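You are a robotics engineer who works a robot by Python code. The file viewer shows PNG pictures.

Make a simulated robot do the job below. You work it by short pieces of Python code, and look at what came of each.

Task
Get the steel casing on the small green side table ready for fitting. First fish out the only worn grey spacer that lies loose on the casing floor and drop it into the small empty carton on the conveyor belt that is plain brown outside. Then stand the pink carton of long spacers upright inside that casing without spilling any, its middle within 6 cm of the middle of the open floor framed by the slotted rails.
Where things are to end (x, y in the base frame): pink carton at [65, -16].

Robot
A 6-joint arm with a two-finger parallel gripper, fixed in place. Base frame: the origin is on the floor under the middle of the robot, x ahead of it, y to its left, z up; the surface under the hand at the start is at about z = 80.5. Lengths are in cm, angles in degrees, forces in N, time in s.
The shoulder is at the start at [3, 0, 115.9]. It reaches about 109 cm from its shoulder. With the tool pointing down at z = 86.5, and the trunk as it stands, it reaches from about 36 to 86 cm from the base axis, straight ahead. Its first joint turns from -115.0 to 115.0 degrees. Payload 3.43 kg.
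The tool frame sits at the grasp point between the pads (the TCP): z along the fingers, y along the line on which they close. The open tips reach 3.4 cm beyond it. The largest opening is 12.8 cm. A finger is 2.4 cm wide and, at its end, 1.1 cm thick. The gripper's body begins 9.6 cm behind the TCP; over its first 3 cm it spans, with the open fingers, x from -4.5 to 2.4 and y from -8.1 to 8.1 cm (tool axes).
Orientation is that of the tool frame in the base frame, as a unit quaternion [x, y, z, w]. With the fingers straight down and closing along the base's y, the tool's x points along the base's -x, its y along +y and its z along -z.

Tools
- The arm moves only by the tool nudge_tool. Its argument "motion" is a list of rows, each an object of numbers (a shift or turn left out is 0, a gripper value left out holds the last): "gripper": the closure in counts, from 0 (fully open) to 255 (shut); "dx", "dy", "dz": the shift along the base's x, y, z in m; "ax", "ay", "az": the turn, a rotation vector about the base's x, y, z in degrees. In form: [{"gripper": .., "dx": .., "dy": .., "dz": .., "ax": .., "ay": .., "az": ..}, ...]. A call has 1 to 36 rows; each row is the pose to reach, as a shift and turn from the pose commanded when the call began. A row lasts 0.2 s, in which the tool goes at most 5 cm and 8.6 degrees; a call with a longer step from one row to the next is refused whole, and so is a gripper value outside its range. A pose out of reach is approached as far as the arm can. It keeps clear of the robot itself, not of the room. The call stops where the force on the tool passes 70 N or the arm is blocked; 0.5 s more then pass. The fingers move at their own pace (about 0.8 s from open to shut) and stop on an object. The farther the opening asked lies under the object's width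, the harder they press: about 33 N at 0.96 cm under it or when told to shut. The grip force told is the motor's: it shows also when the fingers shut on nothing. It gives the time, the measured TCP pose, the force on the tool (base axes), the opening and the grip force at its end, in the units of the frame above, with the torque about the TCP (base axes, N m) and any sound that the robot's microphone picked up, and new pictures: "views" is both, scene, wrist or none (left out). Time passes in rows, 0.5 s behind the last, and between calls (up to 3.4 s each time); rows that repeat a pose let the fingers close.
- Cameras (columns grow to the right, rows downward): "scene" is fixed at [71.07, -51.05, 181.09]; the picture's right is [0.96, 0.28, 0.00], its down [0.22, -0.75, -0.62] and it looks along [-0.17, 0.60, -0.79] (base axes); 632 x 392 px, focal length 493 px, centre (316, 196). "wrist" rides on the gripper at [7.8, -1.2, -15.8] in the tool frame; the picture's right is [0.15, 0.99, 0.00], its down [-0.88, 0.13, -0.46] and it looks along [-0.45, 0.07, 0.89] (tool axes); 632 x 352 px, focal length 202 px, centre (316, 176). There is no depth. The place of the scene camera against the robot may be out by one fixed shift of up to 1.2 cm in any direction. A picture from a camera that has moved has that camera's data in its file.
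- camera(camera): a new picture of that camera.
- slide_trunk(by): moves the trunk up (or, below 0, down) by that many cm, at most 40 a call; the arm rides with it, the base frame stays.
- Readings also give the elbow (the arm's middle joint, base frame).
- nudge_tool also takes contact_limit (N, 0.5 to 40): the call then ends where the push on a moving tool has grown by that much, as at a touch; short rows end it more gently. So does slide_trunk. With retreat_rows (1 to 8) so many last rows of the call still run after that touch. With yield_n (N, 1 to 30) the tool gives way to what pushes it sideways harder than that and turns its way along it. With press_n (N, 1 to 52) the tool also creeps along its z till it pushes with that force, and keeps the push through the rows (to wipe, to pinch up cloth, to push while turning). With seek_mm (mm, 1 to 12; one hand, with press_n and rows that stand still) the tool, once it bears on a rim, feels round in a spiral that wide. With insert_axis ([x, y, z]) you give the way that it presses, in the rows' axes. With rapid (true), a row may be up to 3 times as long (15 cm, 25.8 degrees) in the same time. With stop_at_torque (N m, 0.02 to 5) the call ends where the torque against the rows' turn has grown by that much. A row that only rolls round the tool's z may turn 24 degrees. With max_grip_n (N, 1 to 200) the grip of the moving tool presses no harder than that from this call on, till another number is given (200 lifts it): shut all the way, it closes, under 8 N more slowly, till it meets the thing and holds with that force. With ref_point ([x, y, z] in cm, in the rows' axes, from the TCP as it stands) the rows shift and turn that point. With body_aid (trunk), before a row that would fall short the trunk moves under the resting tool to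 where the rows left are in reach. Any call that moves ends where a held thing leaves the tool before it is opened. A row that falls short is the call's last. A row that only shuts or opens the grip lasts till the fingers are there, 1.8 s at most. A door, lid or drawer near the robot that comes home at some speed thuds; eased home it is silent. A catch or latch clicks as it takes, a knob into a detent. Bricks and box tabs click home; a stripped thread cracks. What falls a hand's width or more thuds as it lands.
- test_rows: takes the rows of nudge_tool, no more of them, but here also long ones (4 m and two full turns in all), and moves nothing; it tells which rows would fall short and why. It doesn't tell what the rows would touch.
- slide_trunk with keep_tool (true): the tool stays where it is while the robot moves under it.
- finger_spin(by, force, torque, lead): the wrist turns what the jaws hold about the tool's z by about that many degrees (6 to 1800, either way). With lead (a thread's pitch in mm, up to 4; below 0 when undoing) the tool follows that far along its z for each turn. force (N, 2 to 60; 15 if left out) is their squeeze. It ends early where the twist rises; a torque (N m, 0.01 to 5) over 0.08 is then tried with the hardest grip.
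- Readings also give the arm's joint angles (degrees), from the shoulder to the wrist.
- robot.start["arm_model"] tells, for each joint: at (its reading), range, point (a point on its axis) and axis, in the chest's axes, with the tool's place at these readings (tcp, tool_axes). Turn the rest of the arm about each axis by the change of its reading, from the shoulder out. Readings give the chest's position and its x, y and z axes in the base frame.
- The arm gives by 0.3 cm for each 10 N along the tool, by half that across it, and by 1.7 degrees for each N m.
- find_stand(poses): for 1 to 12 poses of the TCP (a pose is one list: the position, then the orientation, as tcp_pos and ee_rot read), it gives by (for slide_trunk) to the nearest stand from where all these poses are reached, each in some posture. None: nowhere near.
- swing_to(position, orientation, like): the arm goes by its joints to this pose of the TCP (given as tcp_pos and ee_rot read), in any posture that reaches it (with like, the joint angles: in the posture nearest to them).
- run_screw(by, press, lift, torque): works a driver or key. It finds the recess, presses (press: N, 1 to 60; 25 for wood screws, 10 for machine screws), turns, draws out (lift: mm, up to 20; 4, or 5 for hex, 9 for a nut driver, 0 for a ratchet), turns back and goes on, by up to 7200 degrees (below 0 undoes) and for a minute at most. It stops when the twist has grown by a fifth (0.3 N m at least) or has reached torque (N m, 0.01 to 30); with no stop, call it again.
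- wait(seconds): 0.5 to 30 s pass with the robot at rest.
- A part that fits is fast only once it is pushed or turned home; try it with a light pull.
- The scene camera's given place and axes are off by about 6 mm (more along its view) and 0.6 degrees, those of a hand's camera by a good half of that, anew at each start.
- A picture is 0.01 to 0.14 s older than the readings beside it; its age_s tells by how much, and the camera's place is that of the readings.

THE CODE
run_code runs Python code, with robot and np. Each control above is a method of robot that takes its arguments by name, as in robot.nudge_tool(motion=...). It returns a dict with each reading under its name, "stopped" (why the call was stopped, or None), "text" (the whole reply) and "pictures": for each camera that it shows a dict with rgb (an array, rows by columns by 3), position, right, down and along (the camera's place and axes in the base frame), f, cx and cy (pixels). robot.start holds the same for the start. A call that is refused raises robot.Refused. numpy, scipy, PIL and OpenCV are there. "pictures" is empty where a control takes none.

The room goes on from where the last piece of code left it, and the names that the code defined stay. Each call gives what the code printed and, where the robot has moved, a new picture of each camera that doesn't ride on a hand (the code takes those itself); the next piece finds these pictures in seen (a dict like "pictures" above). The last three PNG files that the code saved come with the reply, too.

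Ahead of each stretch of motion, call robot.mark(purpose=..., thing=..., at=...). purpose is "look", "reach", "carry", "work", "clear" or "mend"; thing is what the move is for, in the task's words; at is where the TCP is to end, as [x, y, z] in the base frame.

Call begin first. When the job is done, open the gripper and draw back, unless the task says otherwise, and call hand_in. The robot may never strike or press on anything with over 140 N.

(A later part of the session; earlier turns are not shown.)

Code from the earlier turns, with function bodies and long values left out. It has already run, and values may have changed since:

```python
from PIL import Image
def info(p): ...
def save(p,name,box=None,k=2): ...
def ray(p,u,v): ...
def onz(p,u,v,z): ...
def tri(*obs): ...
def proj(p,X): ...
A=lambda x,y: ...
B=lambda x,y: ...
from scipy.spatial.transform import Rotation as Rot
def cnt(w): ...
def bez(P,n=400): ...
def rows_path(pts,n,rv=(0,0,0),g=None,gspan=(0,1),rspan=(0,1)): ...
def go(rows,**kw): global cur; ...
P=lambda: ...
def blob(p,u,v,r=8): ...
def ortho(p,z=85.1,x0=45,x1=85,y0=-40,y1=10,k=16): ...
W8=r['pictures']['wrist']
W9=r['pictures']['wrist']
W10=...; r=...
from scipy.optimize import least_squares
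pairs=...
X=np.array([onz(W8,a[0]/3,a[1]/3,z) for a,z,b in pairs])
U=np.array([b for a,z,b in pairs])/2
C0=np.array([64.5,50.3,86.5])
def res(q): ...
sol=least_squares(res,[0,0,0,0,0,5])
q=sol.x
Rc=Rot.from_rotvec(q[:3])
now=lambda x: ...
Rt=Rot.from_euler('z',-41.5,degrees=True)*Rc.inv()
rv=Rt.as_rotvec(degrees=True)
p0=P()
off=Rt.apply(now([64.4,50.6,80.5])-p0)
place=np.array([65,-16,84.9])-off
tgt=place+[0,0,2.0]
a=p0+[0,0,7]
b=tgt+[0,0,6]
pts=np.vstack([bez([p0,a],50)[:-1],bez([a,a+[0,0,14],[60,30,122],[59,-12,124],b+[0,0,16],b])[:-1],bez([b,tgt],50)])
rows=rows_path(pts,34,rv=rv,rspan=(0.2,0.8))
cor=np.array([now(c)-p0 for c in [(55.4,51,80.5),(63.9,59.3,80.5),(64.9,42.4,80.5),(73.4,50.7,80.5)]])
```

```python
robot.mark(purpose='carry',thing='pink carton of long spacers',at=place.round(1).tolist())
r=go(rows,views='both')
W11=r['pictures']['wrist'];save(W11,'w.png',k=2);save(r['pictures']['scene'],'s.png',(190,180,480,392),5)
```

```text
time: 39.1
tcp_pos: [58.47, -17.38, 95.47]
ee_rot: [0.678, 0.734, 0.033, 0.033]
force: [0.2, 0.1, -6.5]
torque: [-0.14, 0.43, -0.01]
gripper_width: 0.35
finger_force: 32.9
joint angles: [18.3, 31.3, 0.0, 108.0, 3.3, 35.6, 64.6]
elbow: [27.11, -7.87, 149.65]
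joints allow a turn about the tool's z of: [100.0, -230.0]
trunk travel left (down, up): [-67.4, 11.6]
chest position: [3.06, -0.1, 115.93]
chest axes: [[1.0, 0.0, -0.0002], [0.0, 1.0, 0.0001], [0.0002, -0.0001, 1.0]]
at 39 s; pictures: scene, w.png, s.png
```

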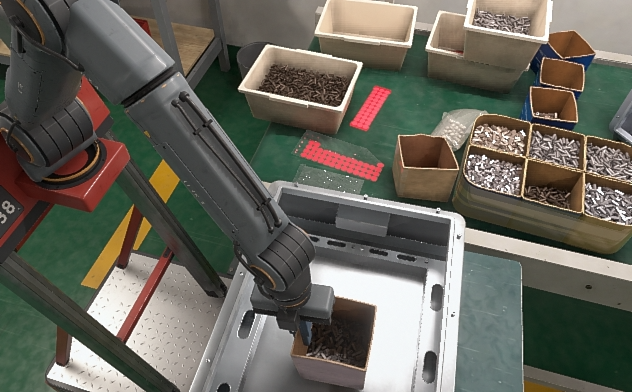

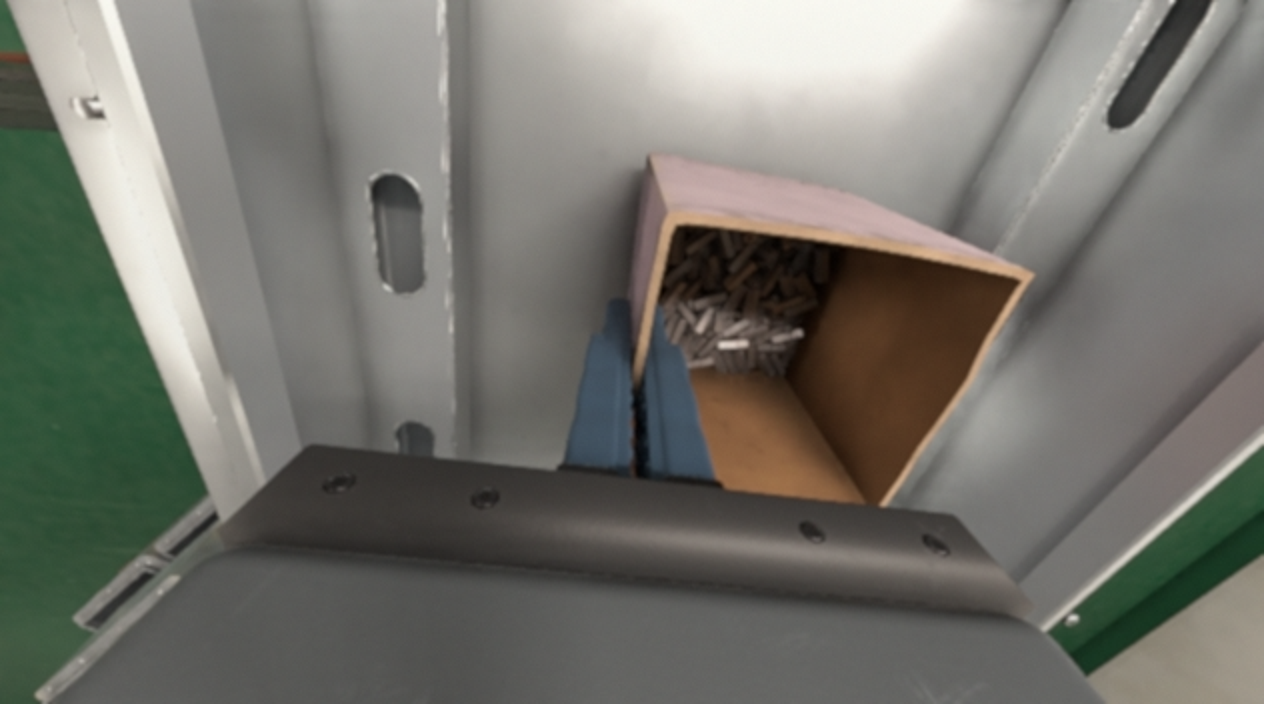

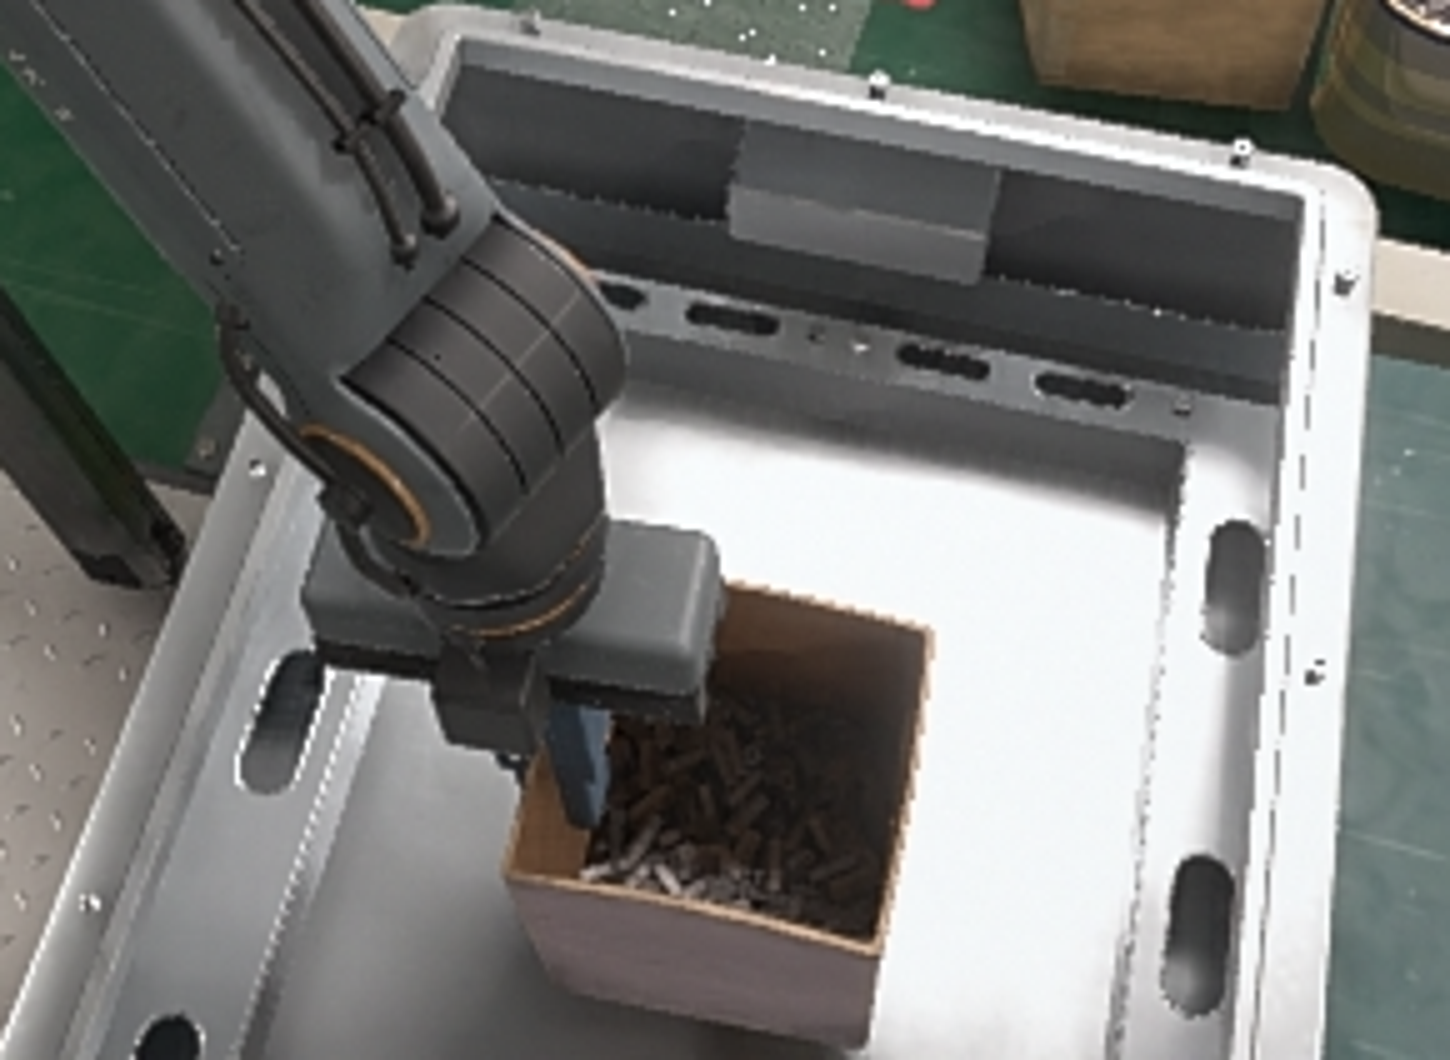

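```python
robot.mark(purpose='carry',thing='pink carton of long spacers',at=place.round(1).tolist())
zs=[.3,.7,1.1,1.4,1.65,1.85,2.0,2.15,2.3,2.45,2.6,2.75,2.9]
r=go([dict(dz=-z/100) for z in zs],contact_limit=6)
```

```text
time: 41.6
tcp_pos: [58.5, -17.55, 93.49]
ee_rot: [0.678, 0.733, 0.035, 0.035]
force: [0.3, -0.6, -5.7]
torque: [-0.04, 0.36, 0.04]
gripper_width: 0.35
finger_force: 33.2
joint angles: [18.4, 33.1, 0.0, 108.4, 3.8, 33.1, 64.0]
elbow: [27.85, -8.57, 148.9]
joints allow a turn about the tool's z of: [100.0, -230.0]
trunk travel left (down, up): [-67.4, 11.6]
chest position: [3.06, -0.1, 115.93]
chest axes: [[1.0, 0.0, -0.0002], [0.0, 1.0, 0.0001], [0.0002, -0.0001, 1.0]]
stopped in row 10: the force on the tool changed by as much as was asked; the commanded pose now lies on the row's line, as far along as the tool got
at 42 s; pictures: scene
```

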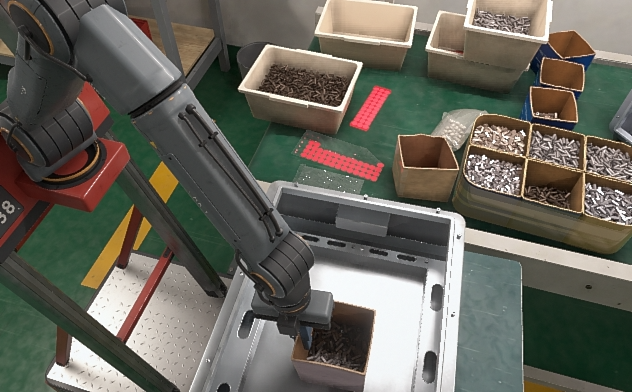

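```python
robot.mark(purpose='clear',thing='pink carton of long spacers',at=(P()-[0,0,.2]).tolist())
g=round(cnt(3.5))
r=go([dict(dz=-.001),dict(dz=-.002),dict(dz=-.002,gripper=235),dict(dz=-.002,gripper=g)],views='wrist')
save(r['pictures']['wrist'],'w.png',k=2)
```

```text
time: 43.2
tcp_pos: [58.58, -17.51, 93.33]
ee_rot: [0.678, 0.734, 0.035, 0.035]
force: [0.0, 0.7, -0.4]
mean force: [0.34, -0.2, 0.22]
torque: [0.01, 0.05, 0.0]
gripper_width: 3.53
finger_force: 0.1
joint angles: [18.3, 33.4, 0.0, 108.3, 3.6, 33.0, 64.1]
elbow: [28.43, -8.22, 149.05]
joints allow a turn about the tool's z of: [100.0, -230.0]
trunk travel left (down, up): [-67.4, 11.6]
chest position: [3.04, -0.09, 115.94]
chest axes: [[1.0, 0.0001, 0.0], [-0.0001, 1.0, 0.0], [0.0, 0.0, 1.0]]
at 43 s; pictures: scene, w.png
```

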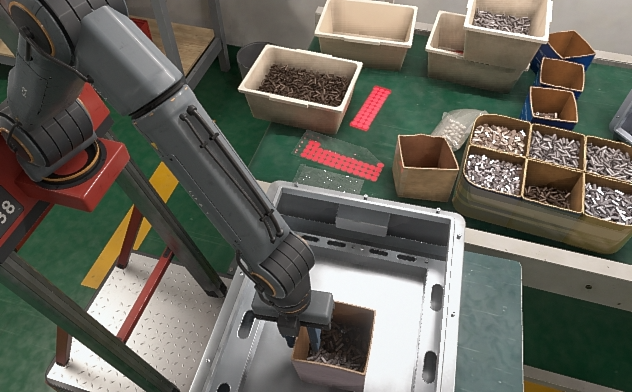

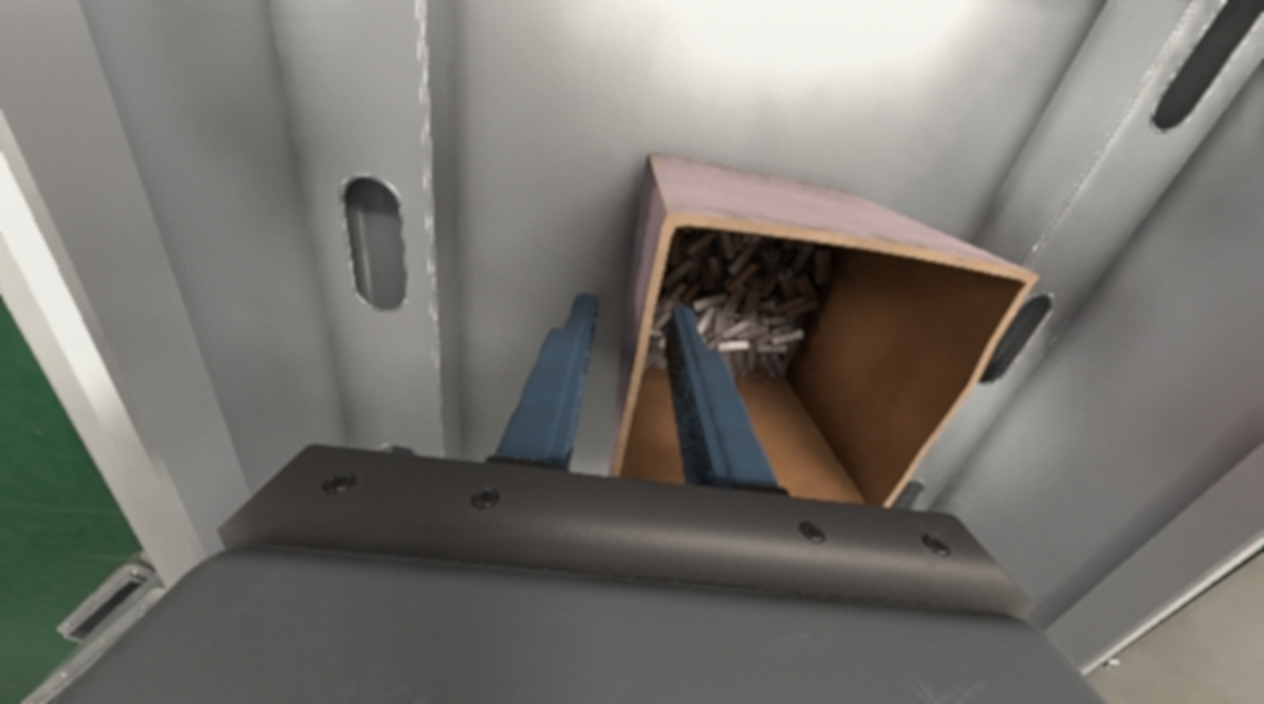

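```python
tgt=P()+[-2.2,0,24]
robot.mark(purpose='clear',thing='pink carton of long spacers',at=tgt.tolist())
r=go(rows_path(bez([P(),tgt]),12,g=(g,0),gspan=(0.6,1)),views='both')
W12=r['pictures']['wrist'];S12=r['pictures']['scene'];save(W12,'w.png',k=2);save(S12,'s.png',k=3)
Image.fromarray(np.hstack([ortho(W12,96.9),ortho(S12,96.9)])).save('o.png')
```

```text
time: 45.9
tcp_pos: [56.44, -17.49, 117.22]
ee_rot: [0.677, 0.734, 0.032, 0.038]
force: [0.4, 0.3, -1.2]
torque: [-0.01, 0.0, 0.05]
gripper_width: 12.78
finger_force: 0.0
joint angles: [18.9, 13.4, 0.0, 100.8, 1.8, 60.4, 65.7]
elbow: [16.01, -4.52, 155.94]
joints allow a turn about the tool's z of: [100.0, -230.0]
trunk travel left (down, up): [-67.4, 11.6]
chest position: [3.04, -0.1, 115.94]
chest axes: [[1.0, 0.0, 0.0], [0.0, 1.0, 0.0001], [0.0, -0.0001, 1.0]]
at 46 s; pictures: scene, w.png, s.png, o.png
```

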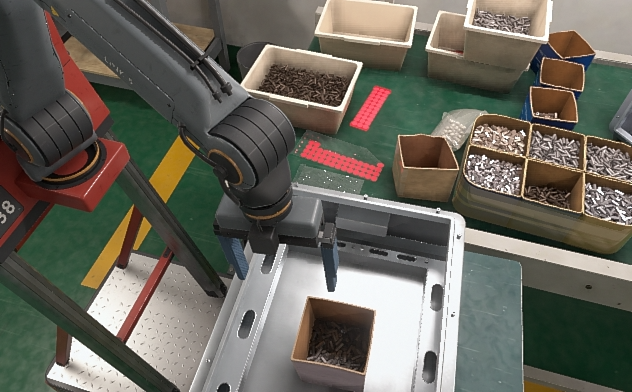

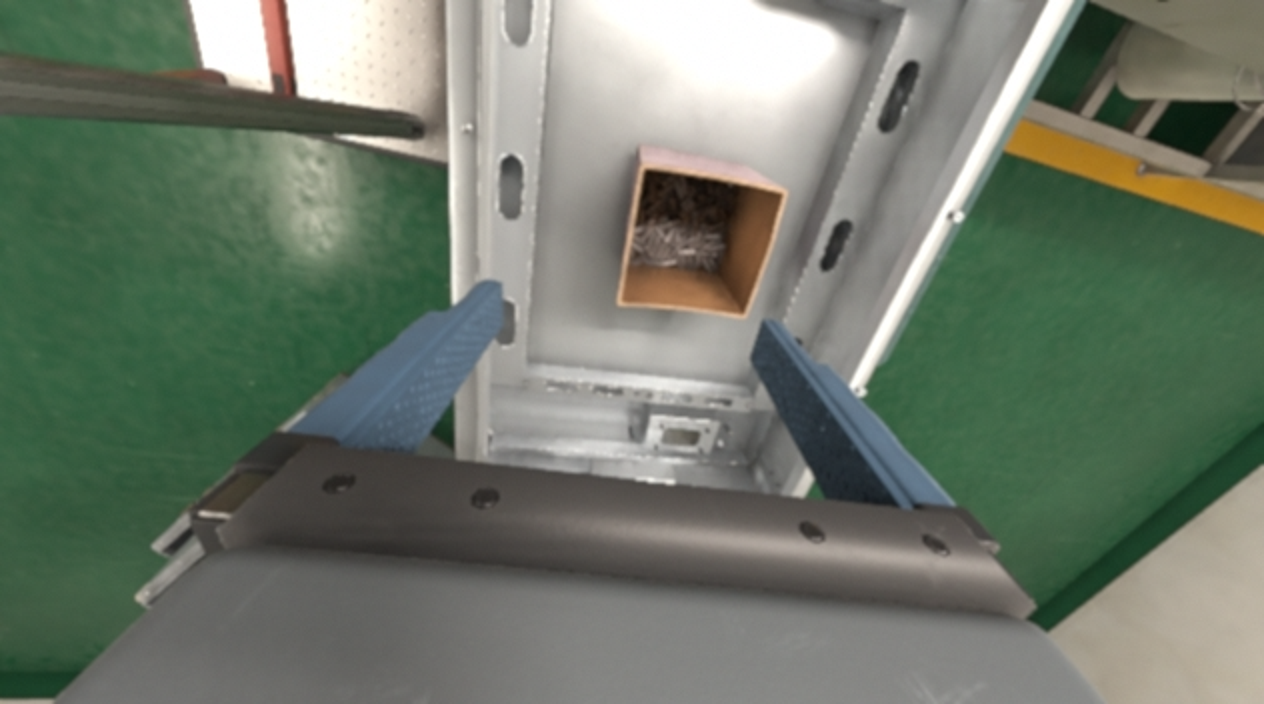

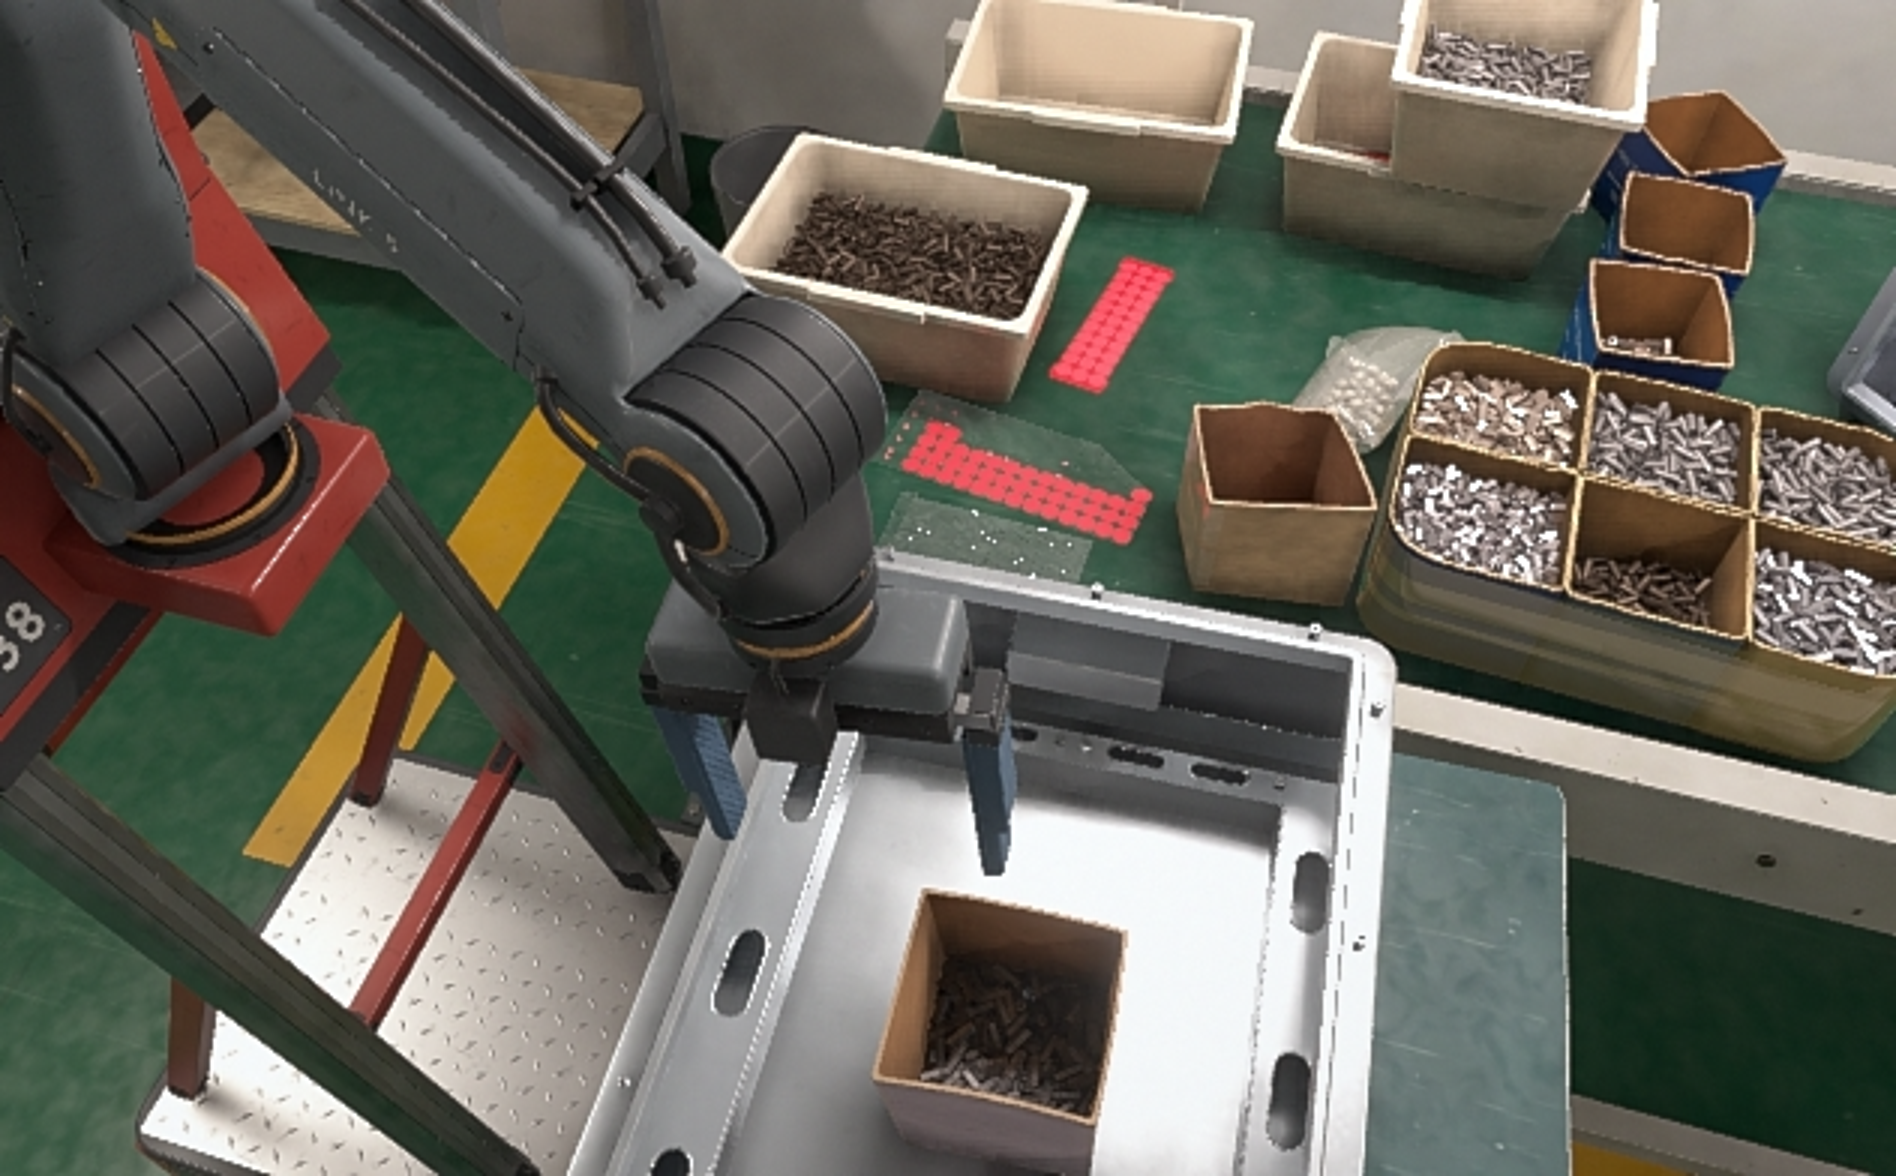

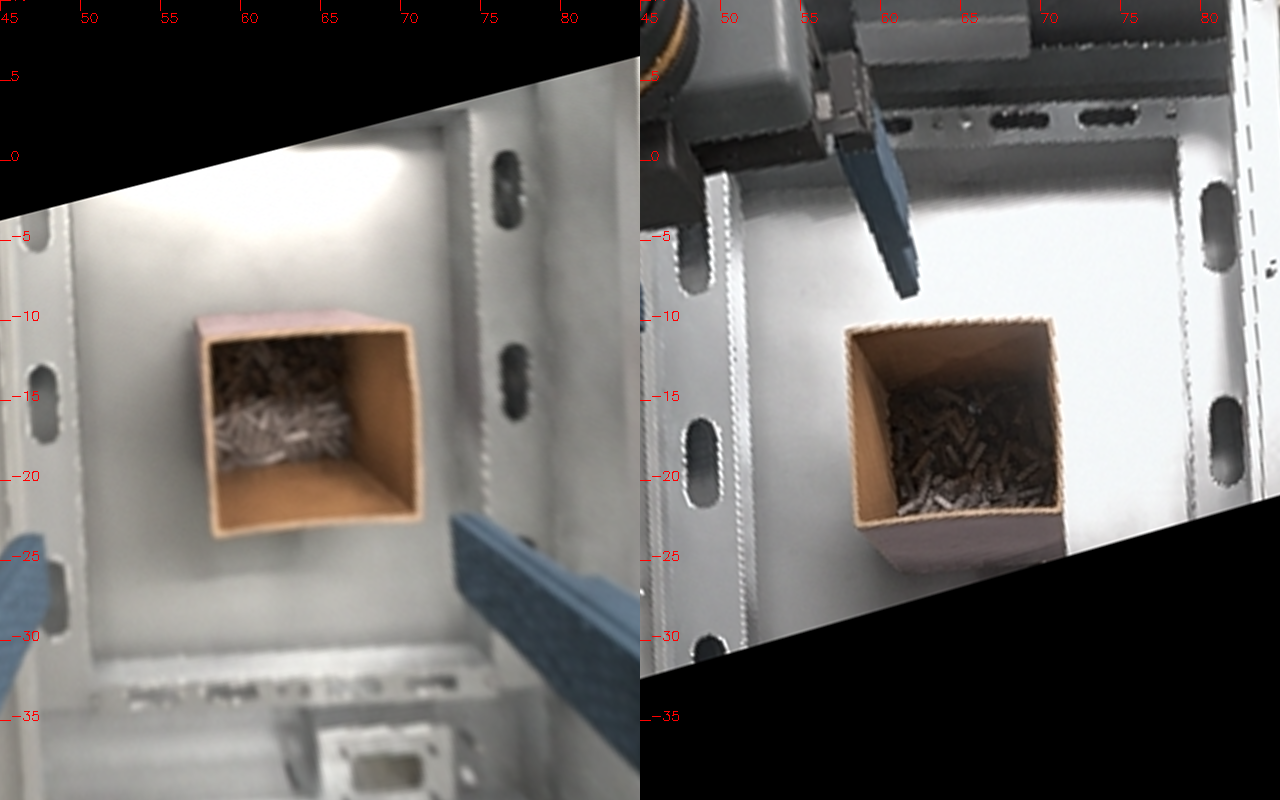

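Request:
hand_in()

```text
Handed in.
```

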